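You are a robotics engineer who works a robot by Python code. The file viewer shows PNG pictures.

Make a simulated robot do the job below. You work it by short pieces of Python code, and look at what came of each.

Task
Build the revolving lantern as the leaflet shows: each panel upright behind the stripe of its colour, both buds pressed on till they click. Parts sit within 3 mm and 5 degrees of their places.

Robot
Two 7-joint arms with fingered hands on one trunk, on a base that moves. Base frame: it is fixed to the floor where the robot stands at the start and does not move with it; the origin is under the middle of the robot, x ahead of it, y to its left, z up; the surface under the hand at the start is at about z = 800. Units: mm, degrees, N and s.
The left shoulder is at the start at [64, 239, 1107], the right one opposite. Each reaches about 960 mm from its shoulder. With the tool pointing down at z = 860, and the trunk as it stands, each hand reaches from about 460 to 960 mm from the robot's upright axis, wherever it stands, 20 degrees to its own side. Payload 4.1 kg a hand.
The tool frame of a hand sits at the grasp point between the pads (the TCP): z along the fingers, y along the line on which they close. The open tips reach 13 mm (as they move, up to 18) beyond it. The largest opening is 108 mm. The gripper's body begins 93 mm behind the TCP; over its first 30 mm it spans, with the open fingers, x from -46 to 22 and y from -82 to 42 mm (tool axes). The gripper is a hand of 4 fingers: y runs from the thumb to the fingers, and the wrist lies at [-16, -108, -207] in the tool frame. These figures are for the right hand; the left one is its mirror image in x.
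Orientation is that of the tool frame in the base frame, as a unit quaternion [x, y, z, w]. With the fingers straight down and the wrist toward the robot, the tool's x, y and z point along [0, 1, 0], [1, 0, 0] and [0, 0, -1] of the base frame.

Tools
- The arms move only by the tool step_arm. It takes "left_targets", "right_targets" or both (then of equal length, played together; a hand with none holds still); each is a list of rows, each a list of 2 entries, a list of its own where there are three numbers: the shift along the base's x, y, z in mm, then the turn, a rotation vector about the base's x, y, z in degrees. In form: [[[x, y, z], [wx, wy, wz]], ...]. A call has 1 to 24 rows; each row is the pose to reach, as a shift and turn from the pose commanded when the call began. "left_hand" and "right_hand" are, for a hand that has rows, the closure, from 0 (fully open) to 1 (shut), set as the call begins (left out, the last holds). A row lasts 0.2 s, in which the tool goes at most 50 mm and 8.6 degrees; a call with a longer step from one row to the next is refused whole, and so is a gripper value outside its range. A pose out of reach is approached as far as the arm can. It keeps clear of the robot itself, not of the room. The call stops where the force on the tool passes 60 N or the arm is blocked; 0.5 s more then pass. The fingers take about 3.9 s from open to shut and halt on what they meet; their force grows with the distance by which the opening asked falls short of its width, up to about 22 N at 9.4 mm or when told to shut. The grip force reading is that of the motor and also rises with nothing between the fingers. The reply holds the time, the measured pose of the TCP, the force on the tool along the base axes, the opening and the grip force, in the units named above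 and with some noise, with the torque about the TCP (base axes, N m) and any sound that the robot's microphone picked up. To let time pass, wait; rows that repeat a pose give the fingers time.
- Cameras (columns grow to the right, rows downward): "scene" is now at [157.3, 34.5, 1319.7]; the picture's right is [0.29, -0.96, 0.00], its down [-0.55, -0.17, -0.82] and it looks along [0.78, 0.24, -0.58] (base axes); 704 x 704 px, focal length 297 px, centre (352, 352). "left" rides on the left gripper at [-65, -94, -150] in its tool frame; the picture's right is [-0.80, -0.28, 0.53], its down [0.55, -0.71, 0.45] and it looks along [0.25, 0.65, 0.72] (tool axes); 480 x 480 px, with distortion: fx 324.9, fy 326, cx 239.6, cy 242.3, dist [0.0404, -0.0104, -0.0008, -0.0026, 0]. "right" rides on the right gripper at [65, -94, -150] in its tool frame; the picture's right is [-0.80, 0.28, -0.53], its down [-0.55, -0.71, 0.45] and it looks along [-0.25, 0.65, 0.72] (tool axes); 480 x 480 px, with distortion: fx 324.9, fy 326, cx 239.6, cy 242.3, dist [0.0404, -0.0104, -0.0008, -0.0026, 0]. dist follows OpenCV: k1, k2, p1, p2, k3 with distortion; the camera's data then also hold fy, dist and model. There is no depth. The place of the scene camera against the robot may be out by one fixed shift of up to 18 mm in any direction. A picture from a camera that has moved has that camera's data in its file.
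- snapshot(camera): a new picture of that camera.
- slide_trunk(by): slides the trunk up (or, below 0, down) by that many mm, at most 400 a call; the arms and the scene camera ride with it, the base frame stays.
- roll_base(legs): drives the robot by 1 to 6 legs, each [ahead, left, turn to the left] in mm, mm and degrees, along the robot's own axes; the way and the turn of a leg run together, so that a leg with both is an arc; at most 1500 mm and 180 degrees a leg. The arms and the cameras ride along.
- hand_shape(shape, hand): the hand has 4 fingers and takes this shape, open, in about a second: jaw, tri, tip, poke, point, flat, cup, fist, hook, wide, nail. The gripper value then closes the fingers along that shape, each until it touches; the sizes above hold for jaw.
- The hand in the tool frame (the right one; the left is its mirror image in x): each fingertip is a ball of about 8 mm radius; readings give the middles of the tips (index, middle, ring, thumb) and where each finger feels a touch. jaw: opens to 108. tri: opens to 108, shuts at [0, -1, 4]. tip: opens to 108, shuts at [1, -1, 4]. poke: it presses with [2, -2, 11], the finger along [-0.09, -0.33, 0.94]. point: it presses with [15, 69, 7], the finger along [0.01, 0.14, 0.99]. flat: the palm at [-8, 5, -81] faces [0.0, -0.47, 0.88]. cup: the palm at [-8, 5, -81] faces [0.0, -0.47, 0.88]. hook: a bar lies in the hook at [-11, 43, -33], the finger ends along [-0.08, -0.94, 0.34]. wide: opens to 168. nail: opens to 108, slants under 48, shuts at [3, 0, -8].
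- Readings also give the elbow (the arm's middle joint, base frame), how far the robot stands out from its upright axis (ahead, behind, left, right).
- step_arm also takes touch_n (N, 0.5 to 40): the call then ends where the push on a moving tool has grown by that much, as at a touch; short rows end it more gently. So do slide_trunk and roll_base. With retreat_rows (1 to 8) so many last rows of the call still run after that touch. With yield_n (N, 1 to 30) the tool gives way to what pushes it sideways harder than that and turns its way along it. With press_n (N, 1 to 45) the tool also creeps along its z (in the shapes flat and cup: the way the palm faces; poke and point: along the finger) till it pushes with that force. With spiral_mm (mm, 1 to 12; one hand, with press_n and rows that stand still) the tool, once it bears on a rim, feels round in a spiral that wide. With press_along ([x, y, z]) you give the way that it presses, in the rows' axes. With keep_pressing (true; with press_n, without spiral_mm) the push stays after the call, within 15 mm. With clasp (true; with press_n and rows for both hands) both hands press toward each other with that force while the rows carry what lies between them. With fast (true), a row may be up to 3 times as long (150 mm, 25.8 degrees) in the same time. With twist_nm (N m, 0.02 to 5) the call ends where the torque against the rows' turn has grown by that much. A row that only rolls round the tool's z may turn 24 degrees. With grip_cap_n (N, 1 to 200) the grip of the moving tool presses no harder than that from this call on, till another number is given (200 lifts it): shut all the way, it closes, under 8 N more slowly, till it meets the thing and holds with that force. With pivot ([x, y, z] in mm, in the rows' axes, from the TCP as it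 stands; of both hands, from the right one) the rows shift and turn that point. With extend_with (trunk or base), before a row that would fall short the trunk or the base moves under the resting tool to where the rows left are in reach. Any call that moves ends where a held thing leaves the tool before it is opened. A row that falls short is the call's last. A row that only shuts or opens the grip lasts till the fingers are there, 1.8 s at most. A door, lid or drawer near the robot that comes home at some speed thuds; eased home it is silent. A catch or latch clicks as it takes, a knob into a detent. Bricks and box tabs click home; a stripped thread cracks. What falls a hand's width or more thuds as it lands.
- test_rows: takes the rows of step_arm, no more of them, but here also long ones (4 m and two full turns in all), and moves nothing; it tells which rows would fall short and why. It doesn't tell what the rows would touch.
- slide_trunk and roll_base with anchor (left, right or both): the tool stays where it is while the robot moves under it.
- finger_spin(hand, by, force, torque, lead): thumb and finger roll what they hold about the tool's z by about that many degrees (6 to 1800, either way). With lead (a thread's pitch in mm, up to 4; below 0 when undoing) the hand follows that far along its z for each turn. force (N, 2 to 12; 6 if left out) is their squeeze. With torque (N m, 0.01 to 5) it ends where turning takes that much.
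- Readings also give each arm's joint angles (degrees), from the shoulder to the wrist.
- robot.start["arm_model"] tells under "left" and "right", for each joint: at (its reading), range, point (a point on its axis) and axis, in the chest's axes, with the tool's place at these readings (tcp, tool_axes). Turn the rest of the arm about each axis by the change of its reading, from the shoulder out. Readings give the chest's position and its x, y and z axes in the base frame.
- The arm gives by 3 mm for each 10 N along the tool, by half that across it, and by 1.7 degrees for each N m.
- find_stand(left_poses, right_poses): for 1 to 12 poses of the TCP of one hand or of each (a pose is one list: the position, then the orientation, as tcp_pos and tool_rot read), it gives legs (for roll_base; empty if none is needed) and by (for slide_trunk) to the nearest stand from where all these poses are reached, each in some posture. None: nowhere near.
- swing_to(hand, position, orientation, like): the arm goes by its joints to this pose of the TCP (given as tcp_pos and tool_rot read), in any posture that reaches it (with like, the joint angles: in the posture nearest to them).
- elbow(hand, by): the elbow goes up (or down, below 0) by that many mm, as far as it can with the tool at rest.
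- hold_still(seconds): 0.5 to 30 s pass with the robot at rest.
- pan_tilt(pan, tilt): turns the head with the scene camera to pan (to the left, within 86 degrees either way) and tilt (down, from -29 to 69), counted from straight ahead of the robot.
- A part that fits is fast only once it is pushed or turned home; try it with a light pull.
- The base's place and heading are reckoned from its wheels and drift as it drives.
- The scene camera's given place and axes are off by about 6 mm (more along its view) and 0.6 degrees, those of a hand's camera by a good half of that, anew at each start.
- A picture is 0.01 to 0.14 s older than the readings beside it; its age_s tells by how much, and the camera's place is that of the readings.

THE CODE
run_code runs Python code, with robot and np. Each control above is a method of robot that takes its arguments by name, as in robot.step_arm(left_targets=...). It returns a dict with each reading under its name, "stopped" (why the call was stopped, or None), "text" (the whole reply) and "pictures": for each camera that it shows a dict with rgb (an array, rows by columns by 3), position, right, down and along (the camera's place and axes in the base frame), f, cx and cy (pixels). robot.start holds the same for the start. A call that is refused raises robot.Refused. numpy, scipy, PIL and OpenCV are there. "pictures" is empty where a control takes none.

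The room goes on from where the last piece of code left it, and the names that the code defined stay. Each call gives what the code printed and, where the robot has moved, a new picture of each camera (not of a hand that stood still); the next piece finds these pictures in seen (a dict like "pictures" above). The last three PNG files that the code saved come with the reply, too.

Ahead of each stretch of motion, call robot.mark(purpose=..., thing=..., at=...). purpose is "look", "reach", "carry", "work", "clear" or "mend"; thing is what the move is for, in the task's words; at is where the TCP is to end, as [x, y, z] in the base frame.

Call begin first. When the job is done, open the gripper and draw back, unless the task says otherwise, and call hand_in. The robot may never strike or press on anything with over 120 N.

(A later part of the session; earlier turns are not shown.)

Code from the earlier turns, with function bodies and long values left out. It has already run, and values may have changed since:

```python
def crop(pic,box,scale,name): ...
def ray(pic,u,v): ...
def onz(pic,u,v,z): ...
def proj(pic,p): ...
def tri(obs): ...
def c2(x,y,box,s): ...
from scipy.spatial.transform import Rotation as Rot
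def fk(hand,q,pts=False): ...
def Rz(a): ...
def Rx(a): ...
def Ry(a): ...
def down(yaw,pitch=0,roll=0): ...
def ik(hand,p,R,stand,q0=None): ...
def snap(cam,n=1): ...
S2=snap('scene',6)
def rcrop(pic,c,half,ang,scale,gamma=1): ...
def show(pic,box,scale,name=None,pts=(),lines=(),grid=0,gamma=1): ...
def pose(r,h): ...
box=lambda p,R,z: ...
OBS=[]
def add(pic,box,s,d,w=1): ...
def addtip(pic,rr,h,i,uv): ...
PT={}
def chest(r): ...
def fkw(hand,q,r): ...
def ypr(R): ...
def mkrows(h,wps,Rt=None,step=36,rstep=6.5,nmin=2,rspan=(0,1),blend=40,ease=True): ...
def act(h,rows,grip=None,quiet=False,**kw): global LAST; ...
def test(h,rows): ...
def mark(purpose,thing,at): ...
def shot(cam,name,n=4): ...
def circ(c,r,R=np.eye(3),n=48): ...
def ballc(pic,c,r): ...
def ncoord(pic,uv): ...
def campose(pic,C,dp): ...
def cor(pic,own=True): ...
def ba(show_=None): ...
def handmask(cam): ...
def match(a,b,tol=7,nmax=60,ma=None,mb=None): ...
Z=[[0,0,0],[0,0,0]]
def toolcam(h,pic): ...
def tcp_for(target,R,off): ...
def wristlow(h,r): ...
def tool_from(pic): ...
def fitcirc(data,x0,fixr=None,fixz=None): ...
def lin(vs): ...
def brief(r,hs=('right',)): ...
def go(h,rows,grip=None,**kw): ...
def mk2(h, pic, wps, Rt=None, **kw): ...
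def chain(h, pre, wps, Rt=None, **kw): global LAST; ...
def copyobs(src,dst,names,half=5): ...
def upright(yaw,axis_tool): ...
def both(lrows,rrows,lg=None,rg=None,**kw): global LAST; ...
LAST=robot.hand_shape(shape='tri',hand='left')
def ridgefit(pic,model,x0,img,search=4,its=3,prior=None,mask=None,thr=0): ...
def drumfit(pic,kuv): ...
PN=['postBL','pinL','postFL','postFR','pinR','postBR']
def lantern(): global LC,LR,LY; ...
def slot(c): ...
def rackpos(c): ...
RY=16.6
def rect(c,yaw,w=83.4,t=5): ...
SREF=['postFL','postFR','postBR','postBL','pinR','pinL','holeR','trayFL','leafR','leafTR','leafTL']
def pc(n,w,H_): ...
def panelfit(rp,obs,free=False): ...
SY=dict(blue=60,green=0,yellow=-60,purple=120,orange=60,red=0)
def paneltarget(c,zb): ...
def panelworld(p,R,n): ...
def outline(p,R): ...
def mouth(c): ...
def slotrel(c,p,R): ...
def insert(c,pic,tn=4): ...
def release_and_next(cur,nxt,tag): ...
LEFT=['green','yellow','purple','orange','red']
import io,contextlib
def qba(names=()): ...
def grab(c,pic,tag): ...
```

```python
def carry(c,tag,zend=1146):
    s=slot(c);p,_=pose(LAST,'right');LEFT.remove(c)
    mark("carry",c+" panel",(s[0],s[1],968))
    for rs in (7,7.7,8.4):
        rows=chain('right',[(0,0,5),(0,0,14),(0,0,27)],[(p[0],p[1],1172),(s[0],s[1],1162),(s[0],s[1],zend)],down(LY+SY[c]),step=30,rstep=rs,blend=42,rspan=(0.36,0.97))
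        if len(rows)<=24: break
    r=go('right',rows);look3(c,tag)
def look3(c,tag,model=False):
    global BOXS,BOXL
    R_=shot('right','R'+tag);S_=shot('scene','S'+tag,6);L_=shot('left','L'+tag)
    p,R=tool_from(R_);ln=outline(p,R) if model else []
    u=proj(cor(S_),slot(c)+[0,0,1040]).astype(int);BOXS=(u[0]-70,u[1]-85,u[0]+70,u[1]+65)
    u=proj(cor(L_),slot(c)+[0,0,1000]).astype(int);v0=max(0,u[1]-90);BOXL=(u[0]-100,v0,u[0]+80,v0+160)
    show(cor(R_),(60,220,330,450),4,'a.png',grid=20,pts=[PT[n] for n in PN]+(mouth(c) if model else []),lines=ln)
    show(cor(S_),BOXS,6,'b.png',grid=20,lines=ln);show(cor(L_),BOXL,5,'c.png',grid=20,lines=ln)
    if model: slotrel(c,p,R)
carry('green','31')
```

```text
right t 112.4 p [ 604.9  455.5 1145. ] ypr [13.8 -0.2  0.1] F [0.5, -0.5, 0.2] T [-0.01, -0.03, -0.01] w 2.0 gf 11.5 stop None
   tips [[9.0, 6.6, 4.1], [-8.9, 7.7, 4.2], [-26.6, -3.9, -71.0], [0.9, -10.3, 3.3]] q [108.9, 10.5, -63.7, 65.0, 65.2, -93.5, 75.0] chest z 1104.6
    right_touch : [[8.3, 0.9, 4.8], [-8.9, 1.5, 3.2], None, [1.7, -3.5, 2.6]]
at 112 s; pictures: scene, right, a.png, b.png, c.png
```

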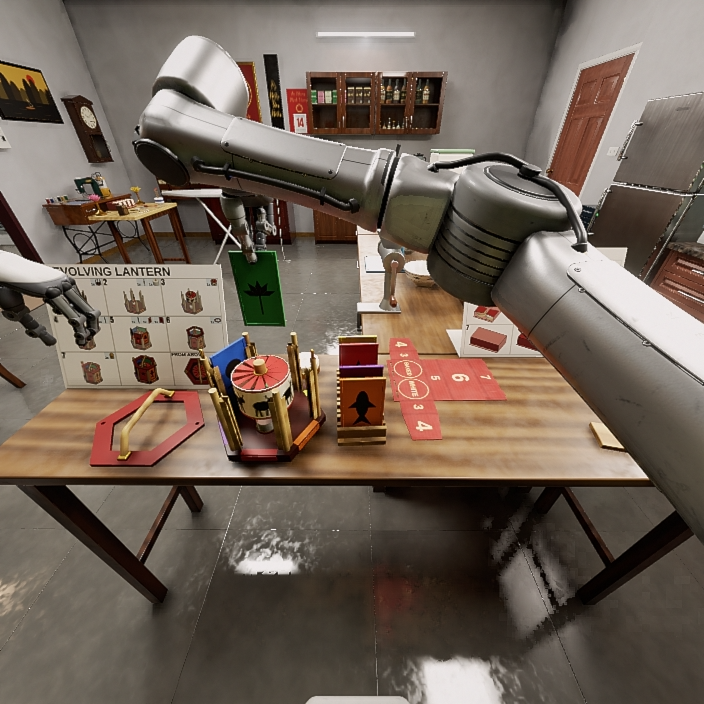

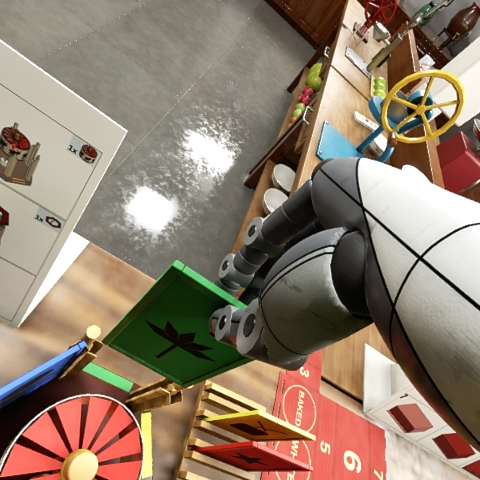

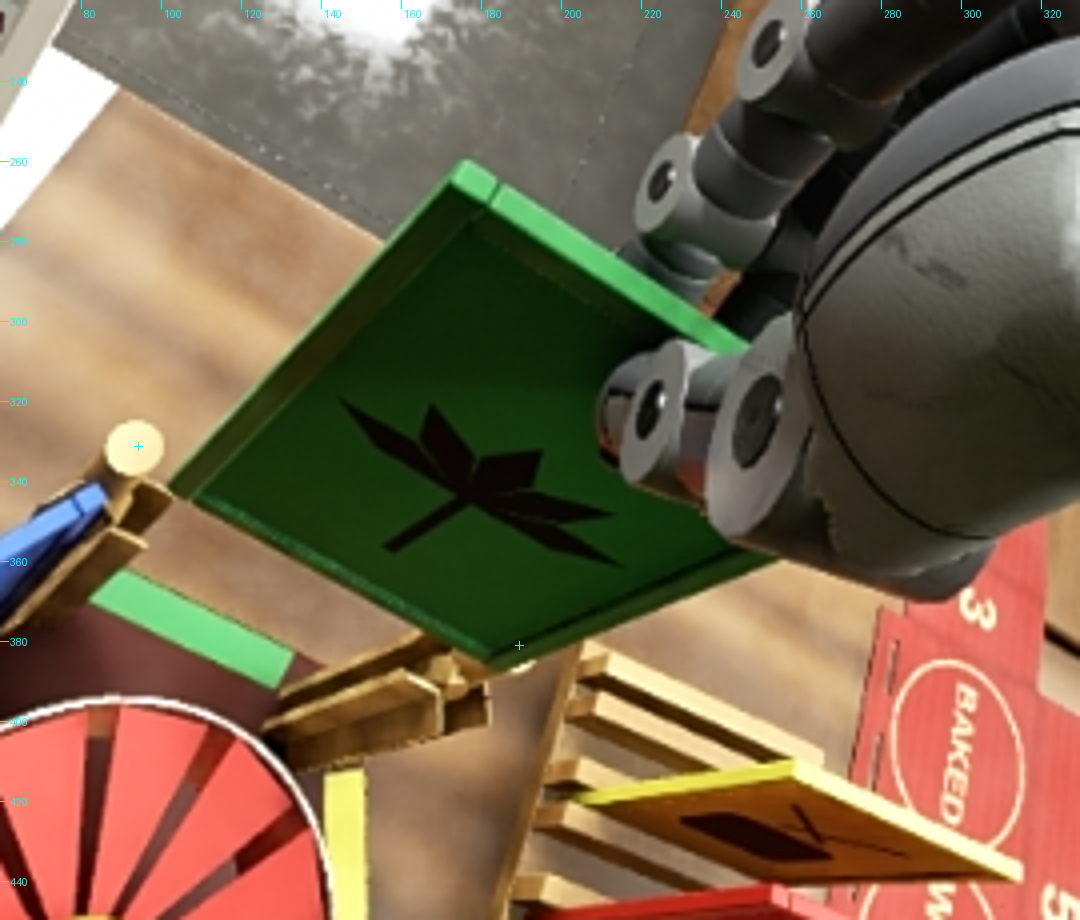

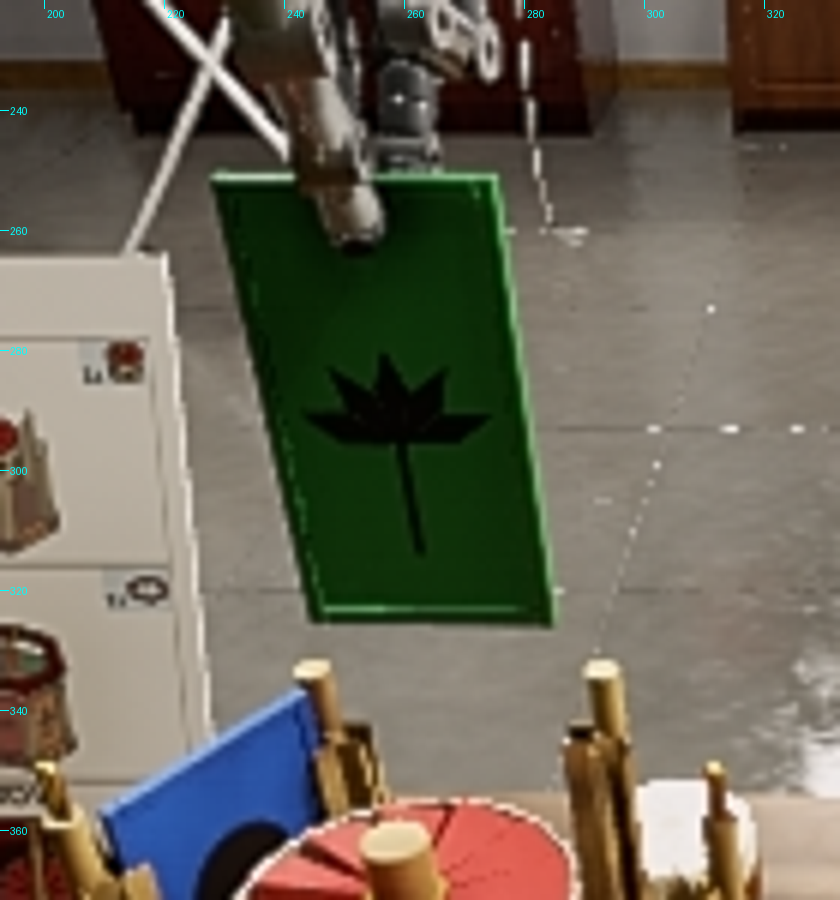

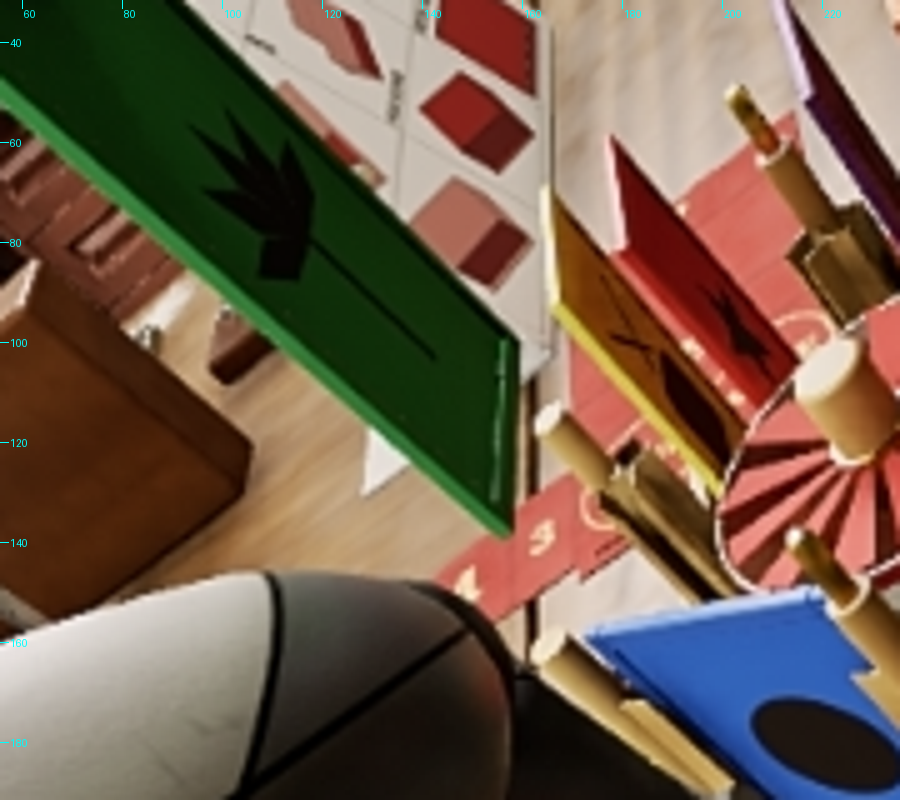

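```python
LREF=['postFL','postFR','pinL','pinR','holeL','holeR']
def refs(tag):
    copyobs(L26,globals()['L'+tag],LREF);copyobs(S2,globals()['S'+tag],SREF)
refs('31');add(R31,(60,220),4,dict(postBL=(135,446),yellowTL=(793,768),yellowTR=(1021,870)))
qba()
pt,pR,x=panelfit(R31,[(R31,(60,220),4,dict(BLn=(169,489),BRn=(496,672),TLn=(452,181),TLf=(466,158))),(S31,BOXS,6,dict(TLn=(212,180),TRn=(493,181),BLn=(311,622),BRn=(551,627))),(L31,BOXL,5,dict(BLn=(515,530),BRn=(519,342)))])
slotrel('green',*tool_from(R31))
```

```text
copied 5
copied 6
  S31 [0.11, 0.05, 0.04, 0.01, -0.02, -0.02]
  R31 [0.03, -0.07, 0.31, -0.11, -0.08, 0.01]
lantern [523.9 434.6   0. ] yaw 14.03 R 103.25
panel [0.76, -1.24, -7.51, 2.13, -0.28, 1.46, 83.4, 148.6] res px [-0.7, -0.4, 0.8, -0.3, 0.0, 0.2, 0.2, -0.2, -0.1, 0.0, -0.5, 0.1, 0.1, 0.3, 0.4, -0.0, 0.1, -0.0, 1.0, -0.3]
   BLm along 42.7 across -5.5 z 1003.4
   BRm along -40.7 across -7.9 z 1003.9
   TLm along 43.4 across -0.6 z 1151.9
   TRm along -40.0 across -3.0 z 1152.4
at 112 s; pictures: none, as the robot has not moved
```

```python
def slide(c,pic,tag,tn=4):
    p,R=tool_from(pic);tg,Rt=paneltarget(c,827);d=tg-p;D=-d[2]
    rv=Rot.from_matrix(Rt@R.T).as_rotvec(degrees=True);print('shift',d,'turn',rv)
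    assert np.hypot(*d[:2])<12 and np.linalg.norm(rv)<12
    z0=827+D
    zb=list(np.linspace(z0,984,5)[1:])+[976,968,961,955,949,943]+list(np.linspace(933,836,9))+[832,829.5,827.5,825.5,823.5]
    fr=[.25,.6,.88,1]+[1]*20
    rows=[[[d[0]*f,d[1]*f,z-z0],(rv*f).tolist()] for z,f in zip(zb,fr)]
    r=go('right',rows,touch_n=tn);slotrel(c,*pose(r,'right'))
    R_=shot('right','R'+tag);L_=shot('left','L'+tag);shot('scene','S'+tag)
    show(cor(R_),(30,180,360,480),3,'a.png',grid=20,pts=[PT[n] for n in PN])
    show(cor(L_),(140,20,360,260),3.5,'c.png',grid=20,pts=[PT[n] for n in PN+['k23']])
slide('green',R31,'32')
```

```text
shift [   2.4   -1.1 -176.5] turn [ 0.7 -1.7  1.6]
right t 120.9 p [607.  455.4 967.6] ypr [15.4 -2.   0.2] F [0.7, -0.1, 1.7] T [-0.05, 0.0, 0.01] w 3.4 gf 11.5 stop stopped in row 24 (right hand): the force on the tool changed by as much as was asked; the commanded pose now lies on the row's line, as far along as the tool got
   tips [[9.4, 6.5, 3.8], [-10.1, 6.0, 3.7], [-26.6, -3.9, -71.0], [0.4, -10.5, 2.7]] q [93.6, 11.0, -73.3, 78.2, 52.6, -85.6, 86.1] chest z 1102.1
    right_touch : [[9.9, 0.9, 3.9], [-9.9, 0.8, 2.5], None, [1.0, -3.9, 2.9]]
   BLm along 42.4 across -0.9 z 826.4
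   BRm along -41.0 across -1.1 z 826.5
   TLm along 42.4 across -0.5 z 975.0
   TRm along -41.0 across -0.7 z 975.1
at 121 s; pictures: scene, right, a.png, c.png
```

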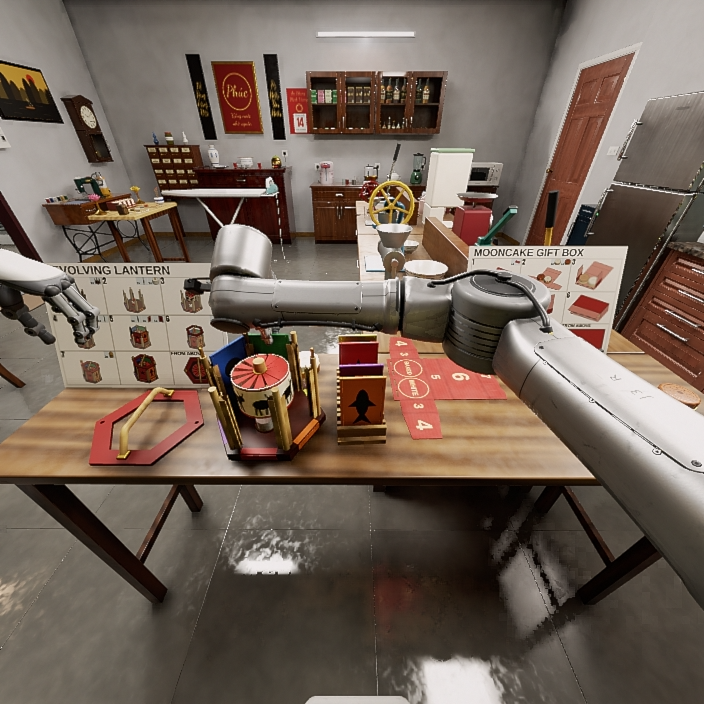

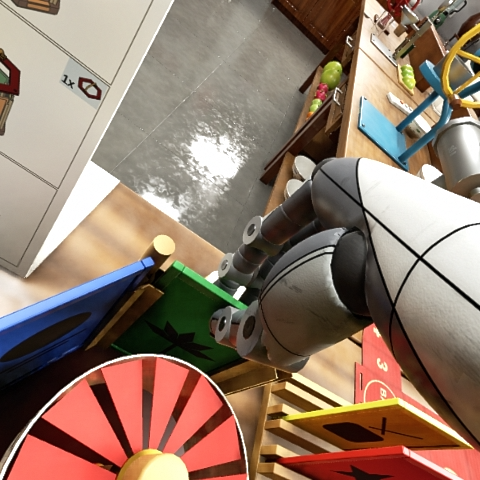

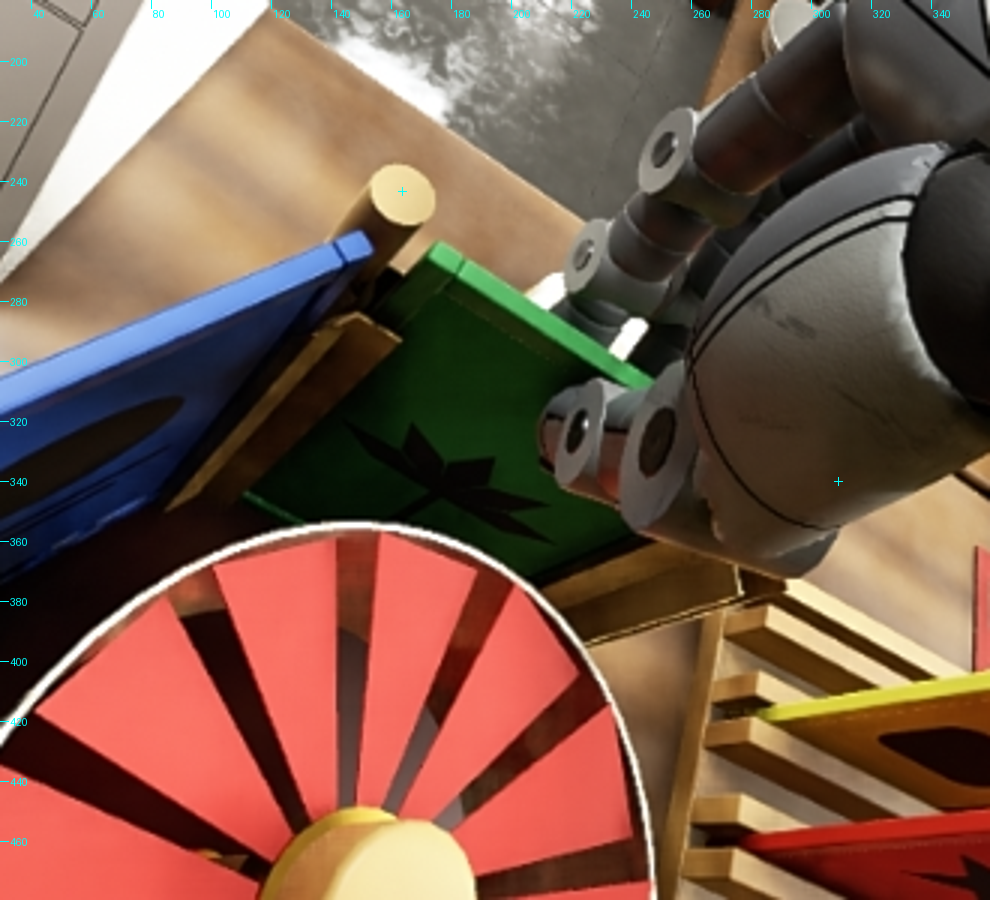

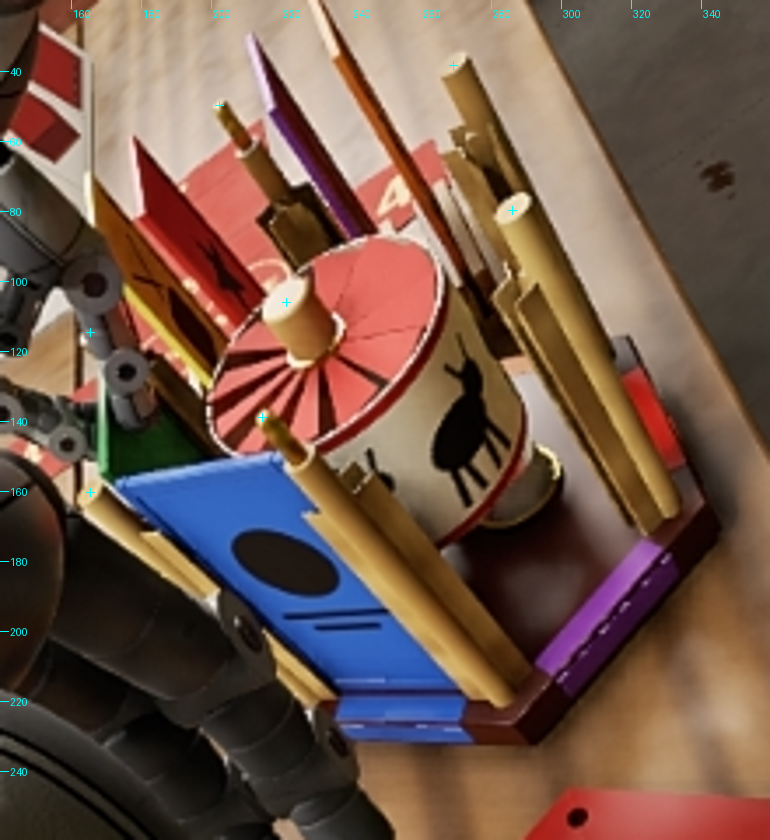

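```python
release_and_next('green','yellow','33')
```

```text
right t 122.4 p [607.  454.3 966.9] ypr [15.4 -2.   0.2] F [-0.6, 0.9, 0.2] T [0.0, 0.01, -0.02] w 16.2 gf 0.1 stop None
   tips [[10.0, 14.2, 3.5], [-10.2, 14.4, 4.5], [-27.0, -7.8, -61.9], [0.4, -14.2, 2.8]] q [93.5, 11.2, -73.3, 78.5, 52.5, -85.7, 86.2] chest z 1102.1
    left_mean force : [0.0, -0.02, 0.36]
    right_mean force : [0.1, 0.27, 0.58]
right t 125.5 p [671.2 276.1 986.3] ypr [16.4 -0.   0.2] F [0.0, 0.0, -0.4] T [0.0, 0.0, 0.0] w 16.8 gf 0.0 stop None
   tips [[10.3, 15.9, 4.4], [-10.2, 14.4, 4.5], [-26.3, -7.4, -60.2], [0.4, -14.2, 2.8]] q [84.7, 35.6, -67.0, 99.2, 55.0, -86.5, 77.8] chest z 1102.0
at 126 s; pictures: scene, right, a.png, c.png
```

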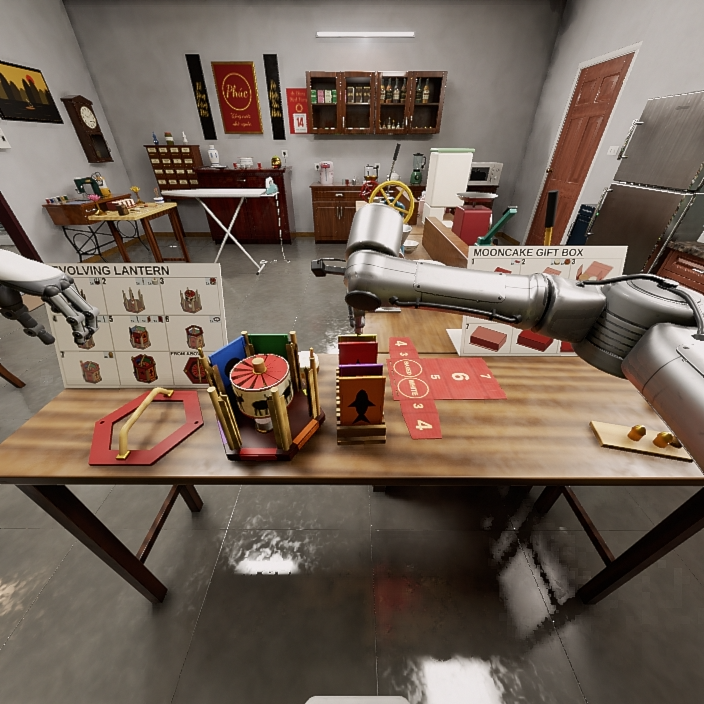

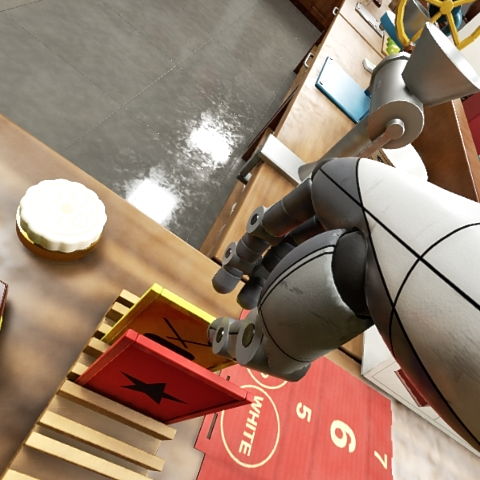

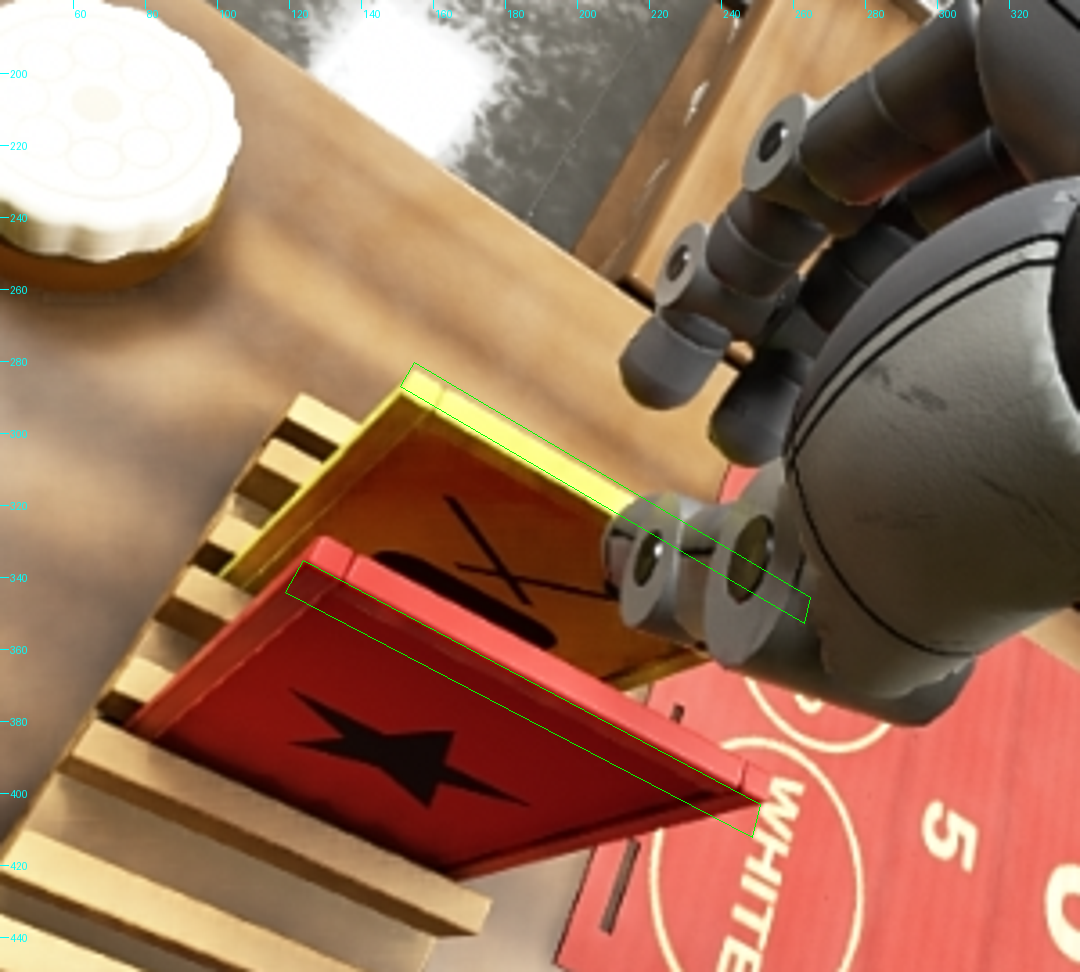

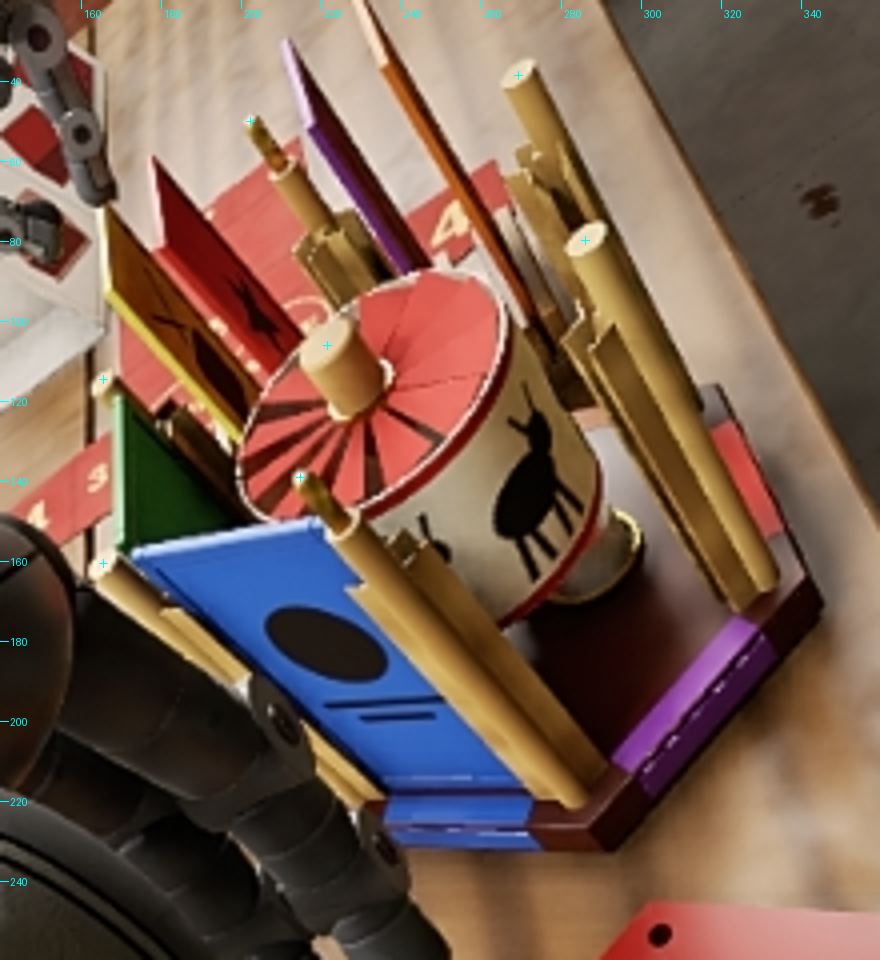

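```python
OBS[:]=[(p_,n+'_old' if n in('redTL','redTR') else n,uv,w) for p_,n,uv,w in OBS]
add(R33,(40,180),3.6,dict(yellowTL=(410,378)))
match(R24,R33,nmax=20)
qba(['yellowTL'])
PT['redTL']=onz(cor(R33),*c2(313,549,(40,180),3.6),963.2);PT['redTR']=onz(cor(R33),*c2(766,788,(40,180),3.6),963.4);print(PT['redTL'],PT['redTR'])
def grab(c,pic,tag,y=-.7):
    b=rackpos(c);Rg=down(RY);tg=tcp_for((b[0],b[1],963.2),Rg,[0,y,-5.2])
    print('trim',tg-tool_from(pic)[0])
    go('right',mk2('right',pic,[tg+[0,0,19],tg],Rg,step=8,blend=4))
    r=act('right',[Z],grip=1,grip_cap_n=12)
    R_=shot('right','R'+tag)
    show(cor(R_),(40,180,340,450),3,'a.png',grid=20,lines=[rect(rackpos(c),RY) for c in LEFT])
    t=r.get('right_touch');return t is not None and all(t[i] is not None and abs(t[i][1])<8 for i in (0,1,3))
ok=grab('yellow',R33,'34',y=-2.1);print(ok)
if ok: carry('yellow','35',zend=1152)
```

```text
matches R24 R33 20
  R31 [0.04, -0.08, 0.31, -0.12, -0.08, 0.01]
  R33 [-0.28, 0.37, -0.05, 0.04, -0.04, -0.02]
yellowTL [657.1 315.6 963.3] [0.1 0.3 0.7 0.2 0.2 0.5 0.4 0.9 0.2]
lantern [523.9 434.6   0. ] yaw 14.03 R 103.25
[627.3 306.4 963.2] [651.6 226.8 963.4]
trim [ -0.3   1.  -26.7]
right t 126.8 p [669.5 277.4 958.6] ypr [17.  -0.   0.2] F [-0.5, 0.3, 0.5] T [-0.04, -0.01, -0.02] w 16.8 gf 0.2 stop None
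   tips [[10.3, 15.9, 4.4], [-10.2, 14.4, 4.5], [-26.3, -7.4, -60.2], [0.4, -14.2, 2.8]] q [83.1, 35.3, -69.0, 99.5, 53.1, -84.5, 78.6] chest z 1101.7
right t 128.3 p [669.5 277.4 958.5] ypr [17.  -0.   0.2] F [0.0, 0.2, 0.5] T [0.0, 0.0, 0.02] w 2.5 gf 11.8 stop None
   tips [[10.1, 6.7, 4.3], [-10.4, 6.9, 3.4], [-26.0, -8.2, -65.7], [1.0, -8.9, 2.9]] q [83.1, 35.3, -69.0, 99.6, 53.0, -84.5, 78.6] chest z 1101.6
    left_mean force : [-0.24, -0.03, -0.32]
    right_mean force : [-0.03, -0.2, -0.08]
    right_touch : [[10.0, 1.1, 4.8], [-10.2, 1.3, 2.8], None, [1.6, -4.0, 2.9]]
True
right t 132.8 p [ 584.8  372.6 1153.1] ypr [-46.3   0.2  -0.3] F [0.1, 0.4, -0.5] T [-0.02, 0.0, 0.0] w 1.0 gf 11.9 stop None
   tips [[8.3, 6.6, 3.9], [-10.3, 7.7, 4.0], [-26.6, -5.1, -70.6], [1.0, -8.9, 2.9]] q [126.8, 9.1, -91.9, 56.4, 101.7, -110.2, 124.7] chest z 1103.6
    right_touch : [[9.1, 2.2, 4.0], [-10.0, 1.1, 4.3], None, [1.4, -3.7, 3.2]]
at 133 s; pictures: scene, right, a.png, b.png, c.png
```

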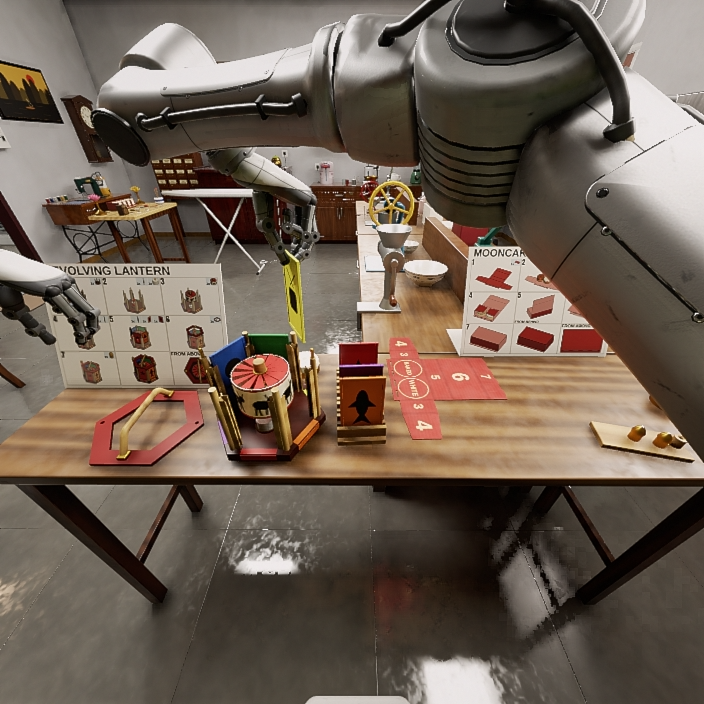

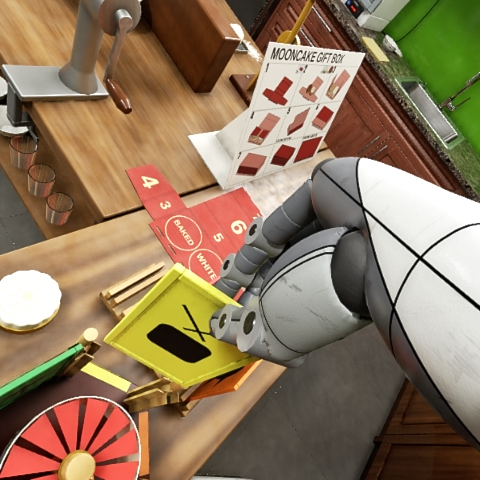

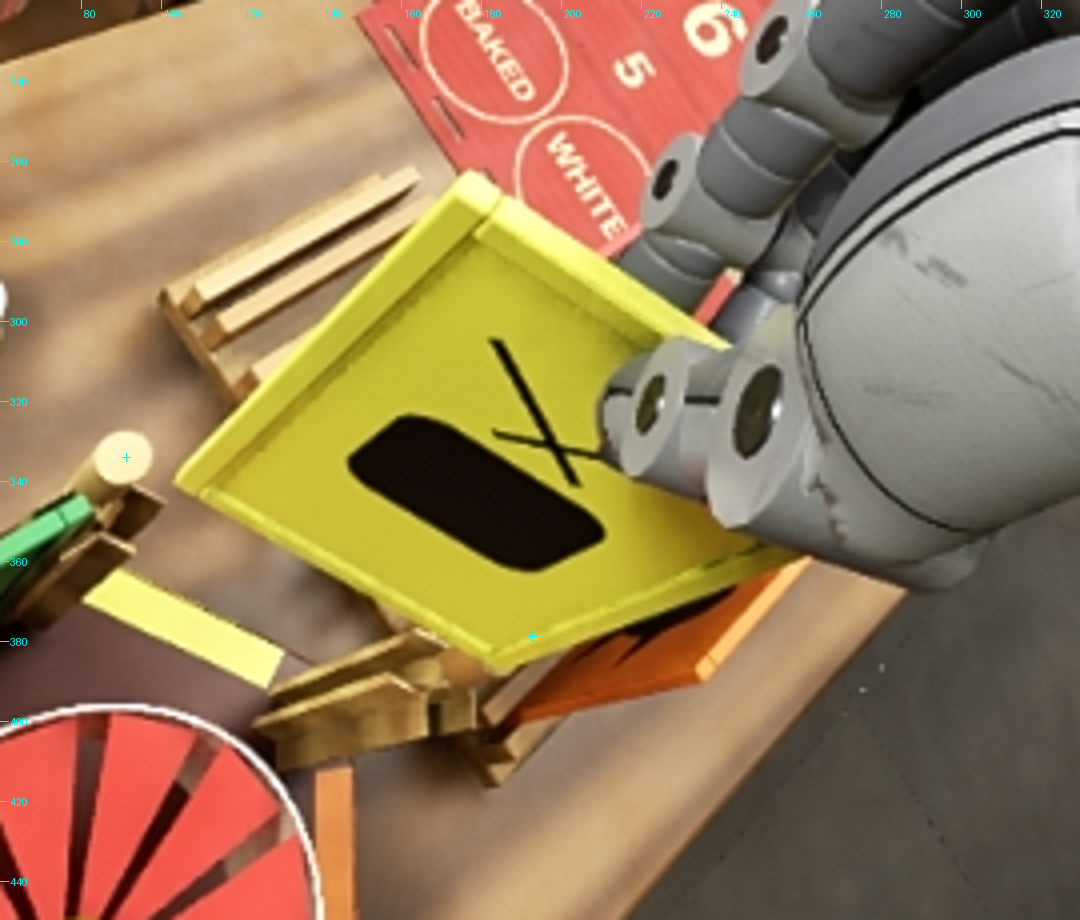

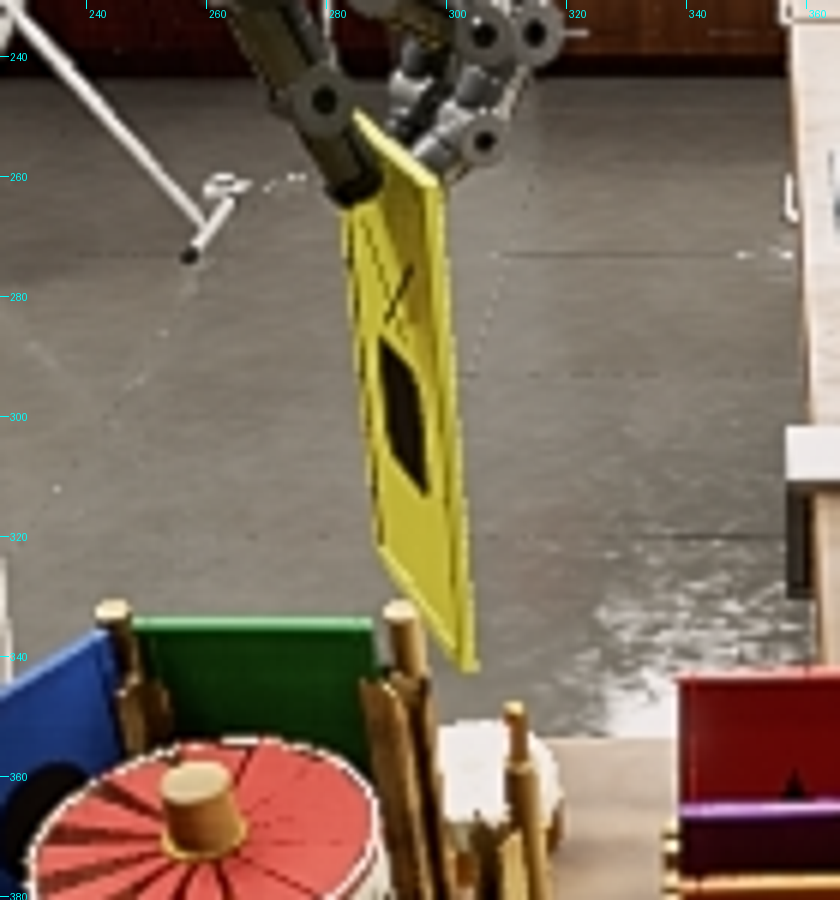

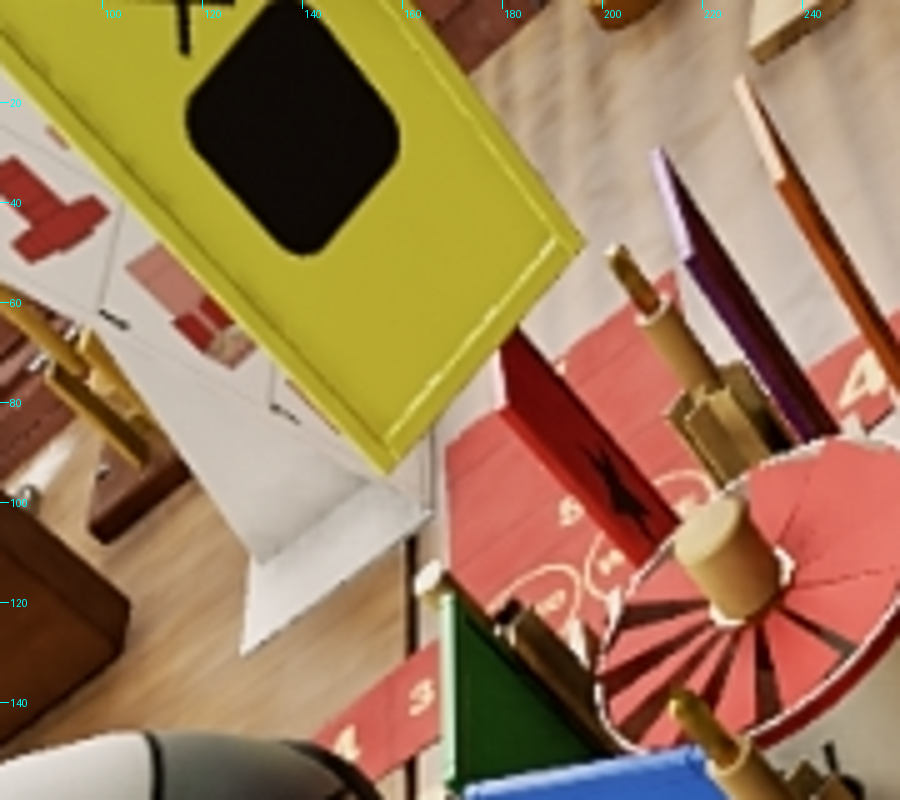

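```python
SREF=['postFL','postFR','pinR','pinL','holeR','trayFL','leafR','leafTR','leafTL']
refs('35');add(R35,(60,220),4,dict(postBR=(123,457),yelB=(81,598),orangeTL=(702,676)))
qba()
pt,pR,x=panelfit(R35,[(R35,(60,220),4,dict(BLn=(174,483),BRn=(496,673),TLn=(456,190),TLf=(470,167))),(S35,BOXS,6,dict(TRn=(428,188),BLn=(378,553),BRn=(462,672))),(L35,BOXL,5,dict(BLn=(388,476),BRn=(585,243)))])
slotrel('yellow',*tool_from(R35))
```

```text
copied 4
copied 5
  S35 [0.06, 0.07, 0.04, 0.01, -0.02, 0.01]
  R35 [0.09, -0.13, 0.02, 0.02, -0.06, 0.09]
lantern [524.  434.6   0. ] yaw 14.07 R 103.32
panel [-1.0, 0.24, -2.84, 1.95, -0.13, 2.46, 83.4, 148.6] res px [-0.0, 0.2, 0.3, -0.6, -0.0, 0.1, 0.1, -0.2, -0.5, -0.2, -0.1, 0.2, -0.6, 0.2, -0.1, -0.3, 0.4, 0.3]
   BLm along 41.6 across -2.4 z 1008.1
   BRm along -41.7 across -6.4 z 1008.5
   TLm along 42.1 across 3.7 z 1156.6
   TRm along -41.2 across -0.3 z 1157.0
at 133 s; pictures: none, as the robot has not moved
```

```python
slide('yellow',R35,'36')
```

```text
shift [  -1.5    0.9 -181.2] turn [-1.5 -1.8  2.8]
right t 141.4 p [581.8 373.2 969.9] ypr [-43.5  -2.2  -0.2] F [-0.1, -0.8, 2.1] T [-0.03, 0.01, -0.02] w 2.2 gf 11.7 stop stopped in row 24 (right hand): the force on the tool changed by as much as was asked; the commanded pose now lies on the row's line, as far along as the tool got
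   tips [[9.4, 6.6, 3.4], [-8.9, 6.0, 3.4], [-26.6, -5.1, -70.6], [1.0, -9.8, 2.9]] q [118.1, 7.7, -102.2, 74.0, 98.6, -95.4, 139.8] chest z 1102.2
    right_touch : [[9.1, 2.1, 3.6], [-8.8, 0.7, 2.7], None, [1.9, -3.9, 2.9]]
   BLm along 38.8 across 0.3 z 824.0
   BRm along -44.6 across 0.3 z 824.3
   TLm along 39.5 across -0.3 z 972.6
   TRm along -43.9 across -0.3 z 972.9
at 141 s; pictures: scene, right, a.png, c.png
```

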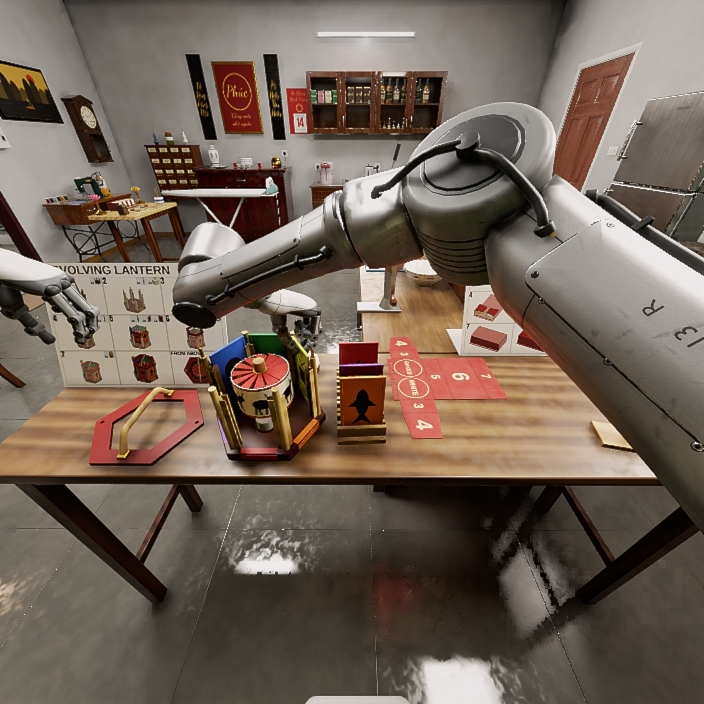

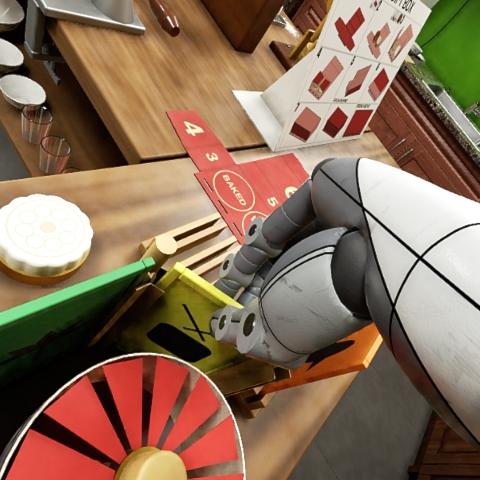

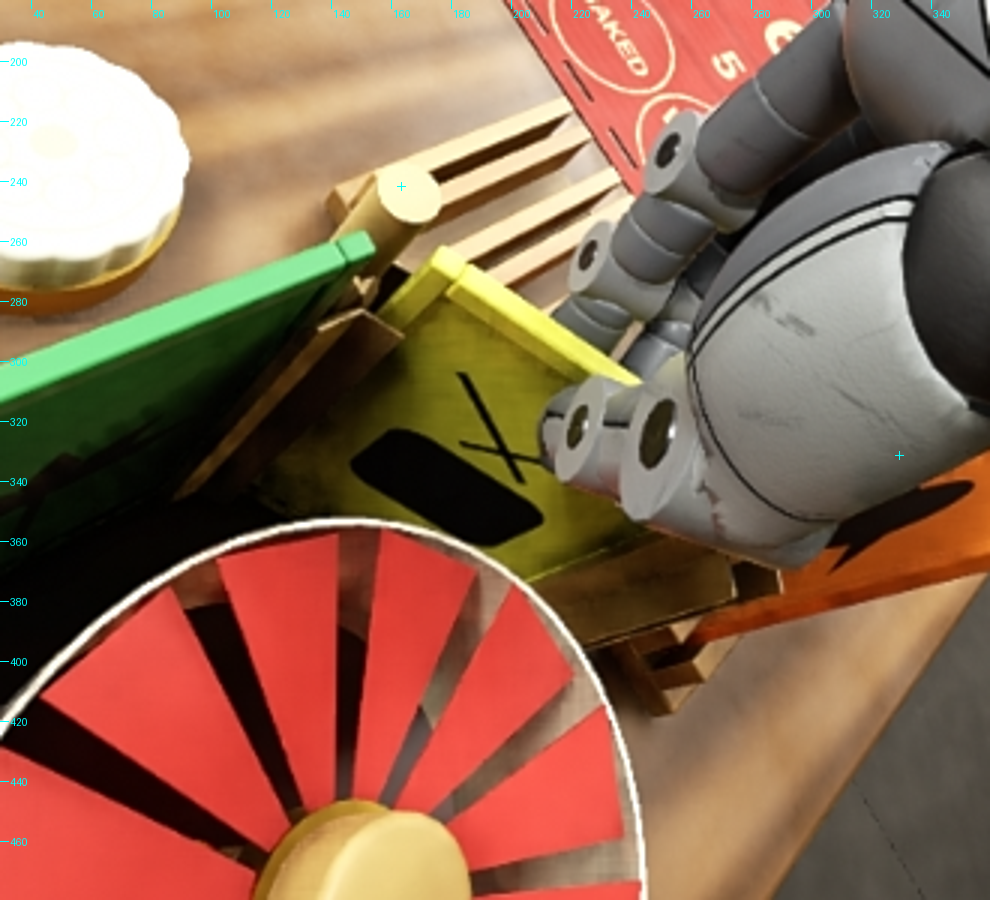

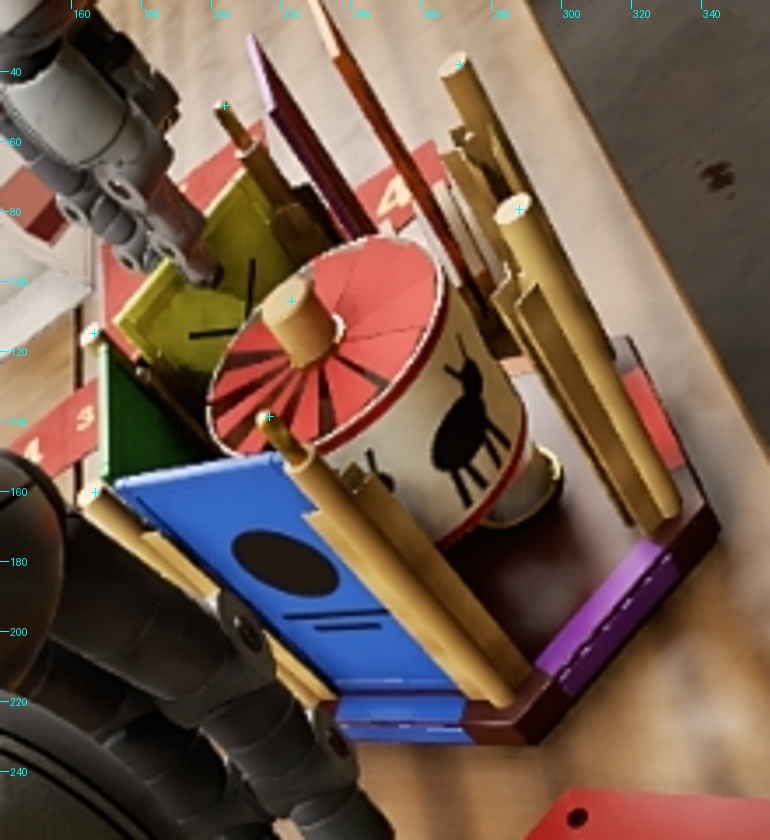

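```python
release_and_next('yellow','purple','37')
```

```text
right t 142.9 p [581.8 373.5 969.5] ypr [-43.5  -2.2  -0.2] F [0.4, -0.1, 1.0] T [-0.01, -0.01, 0.0] w 15.7 gf 0.0 stop None
   tips [[9.7, 15.0, 4.2], [-8.5, 14.1, 3.4], [-26.2, -7.1, -62.3], [-0.5, -14.8, 2.6]] q [118.0, 7.7, -102.2, 74.0, 98.6, -95.3, 139.8] chest z 1102.3
    left_mean force : [-0.25, -0.1, -0.02]
    right_mean force : [0.24, -0.38, 0.73]
right t 146.1 p [566.  244.7 984.6] ypr [16.5  0.2  0.1] F [-0.7, -0.7, 0.6] T [0.0, -0.01, 0.02] w 15.8 gf 0.1 stop None
   tips [[9.7, 15.0, 4.2], [-8.5, 14.1, 3.4], [-27.4, -7.8, -59.5], [-0.5, -14.8, 2.6]] q [113.3, 46.1, -102.0, 122.6, 66.1, -66.5, 106.4] chest z 1101.4
at 146 s; pictures: scene, right, a.png, c.png
```

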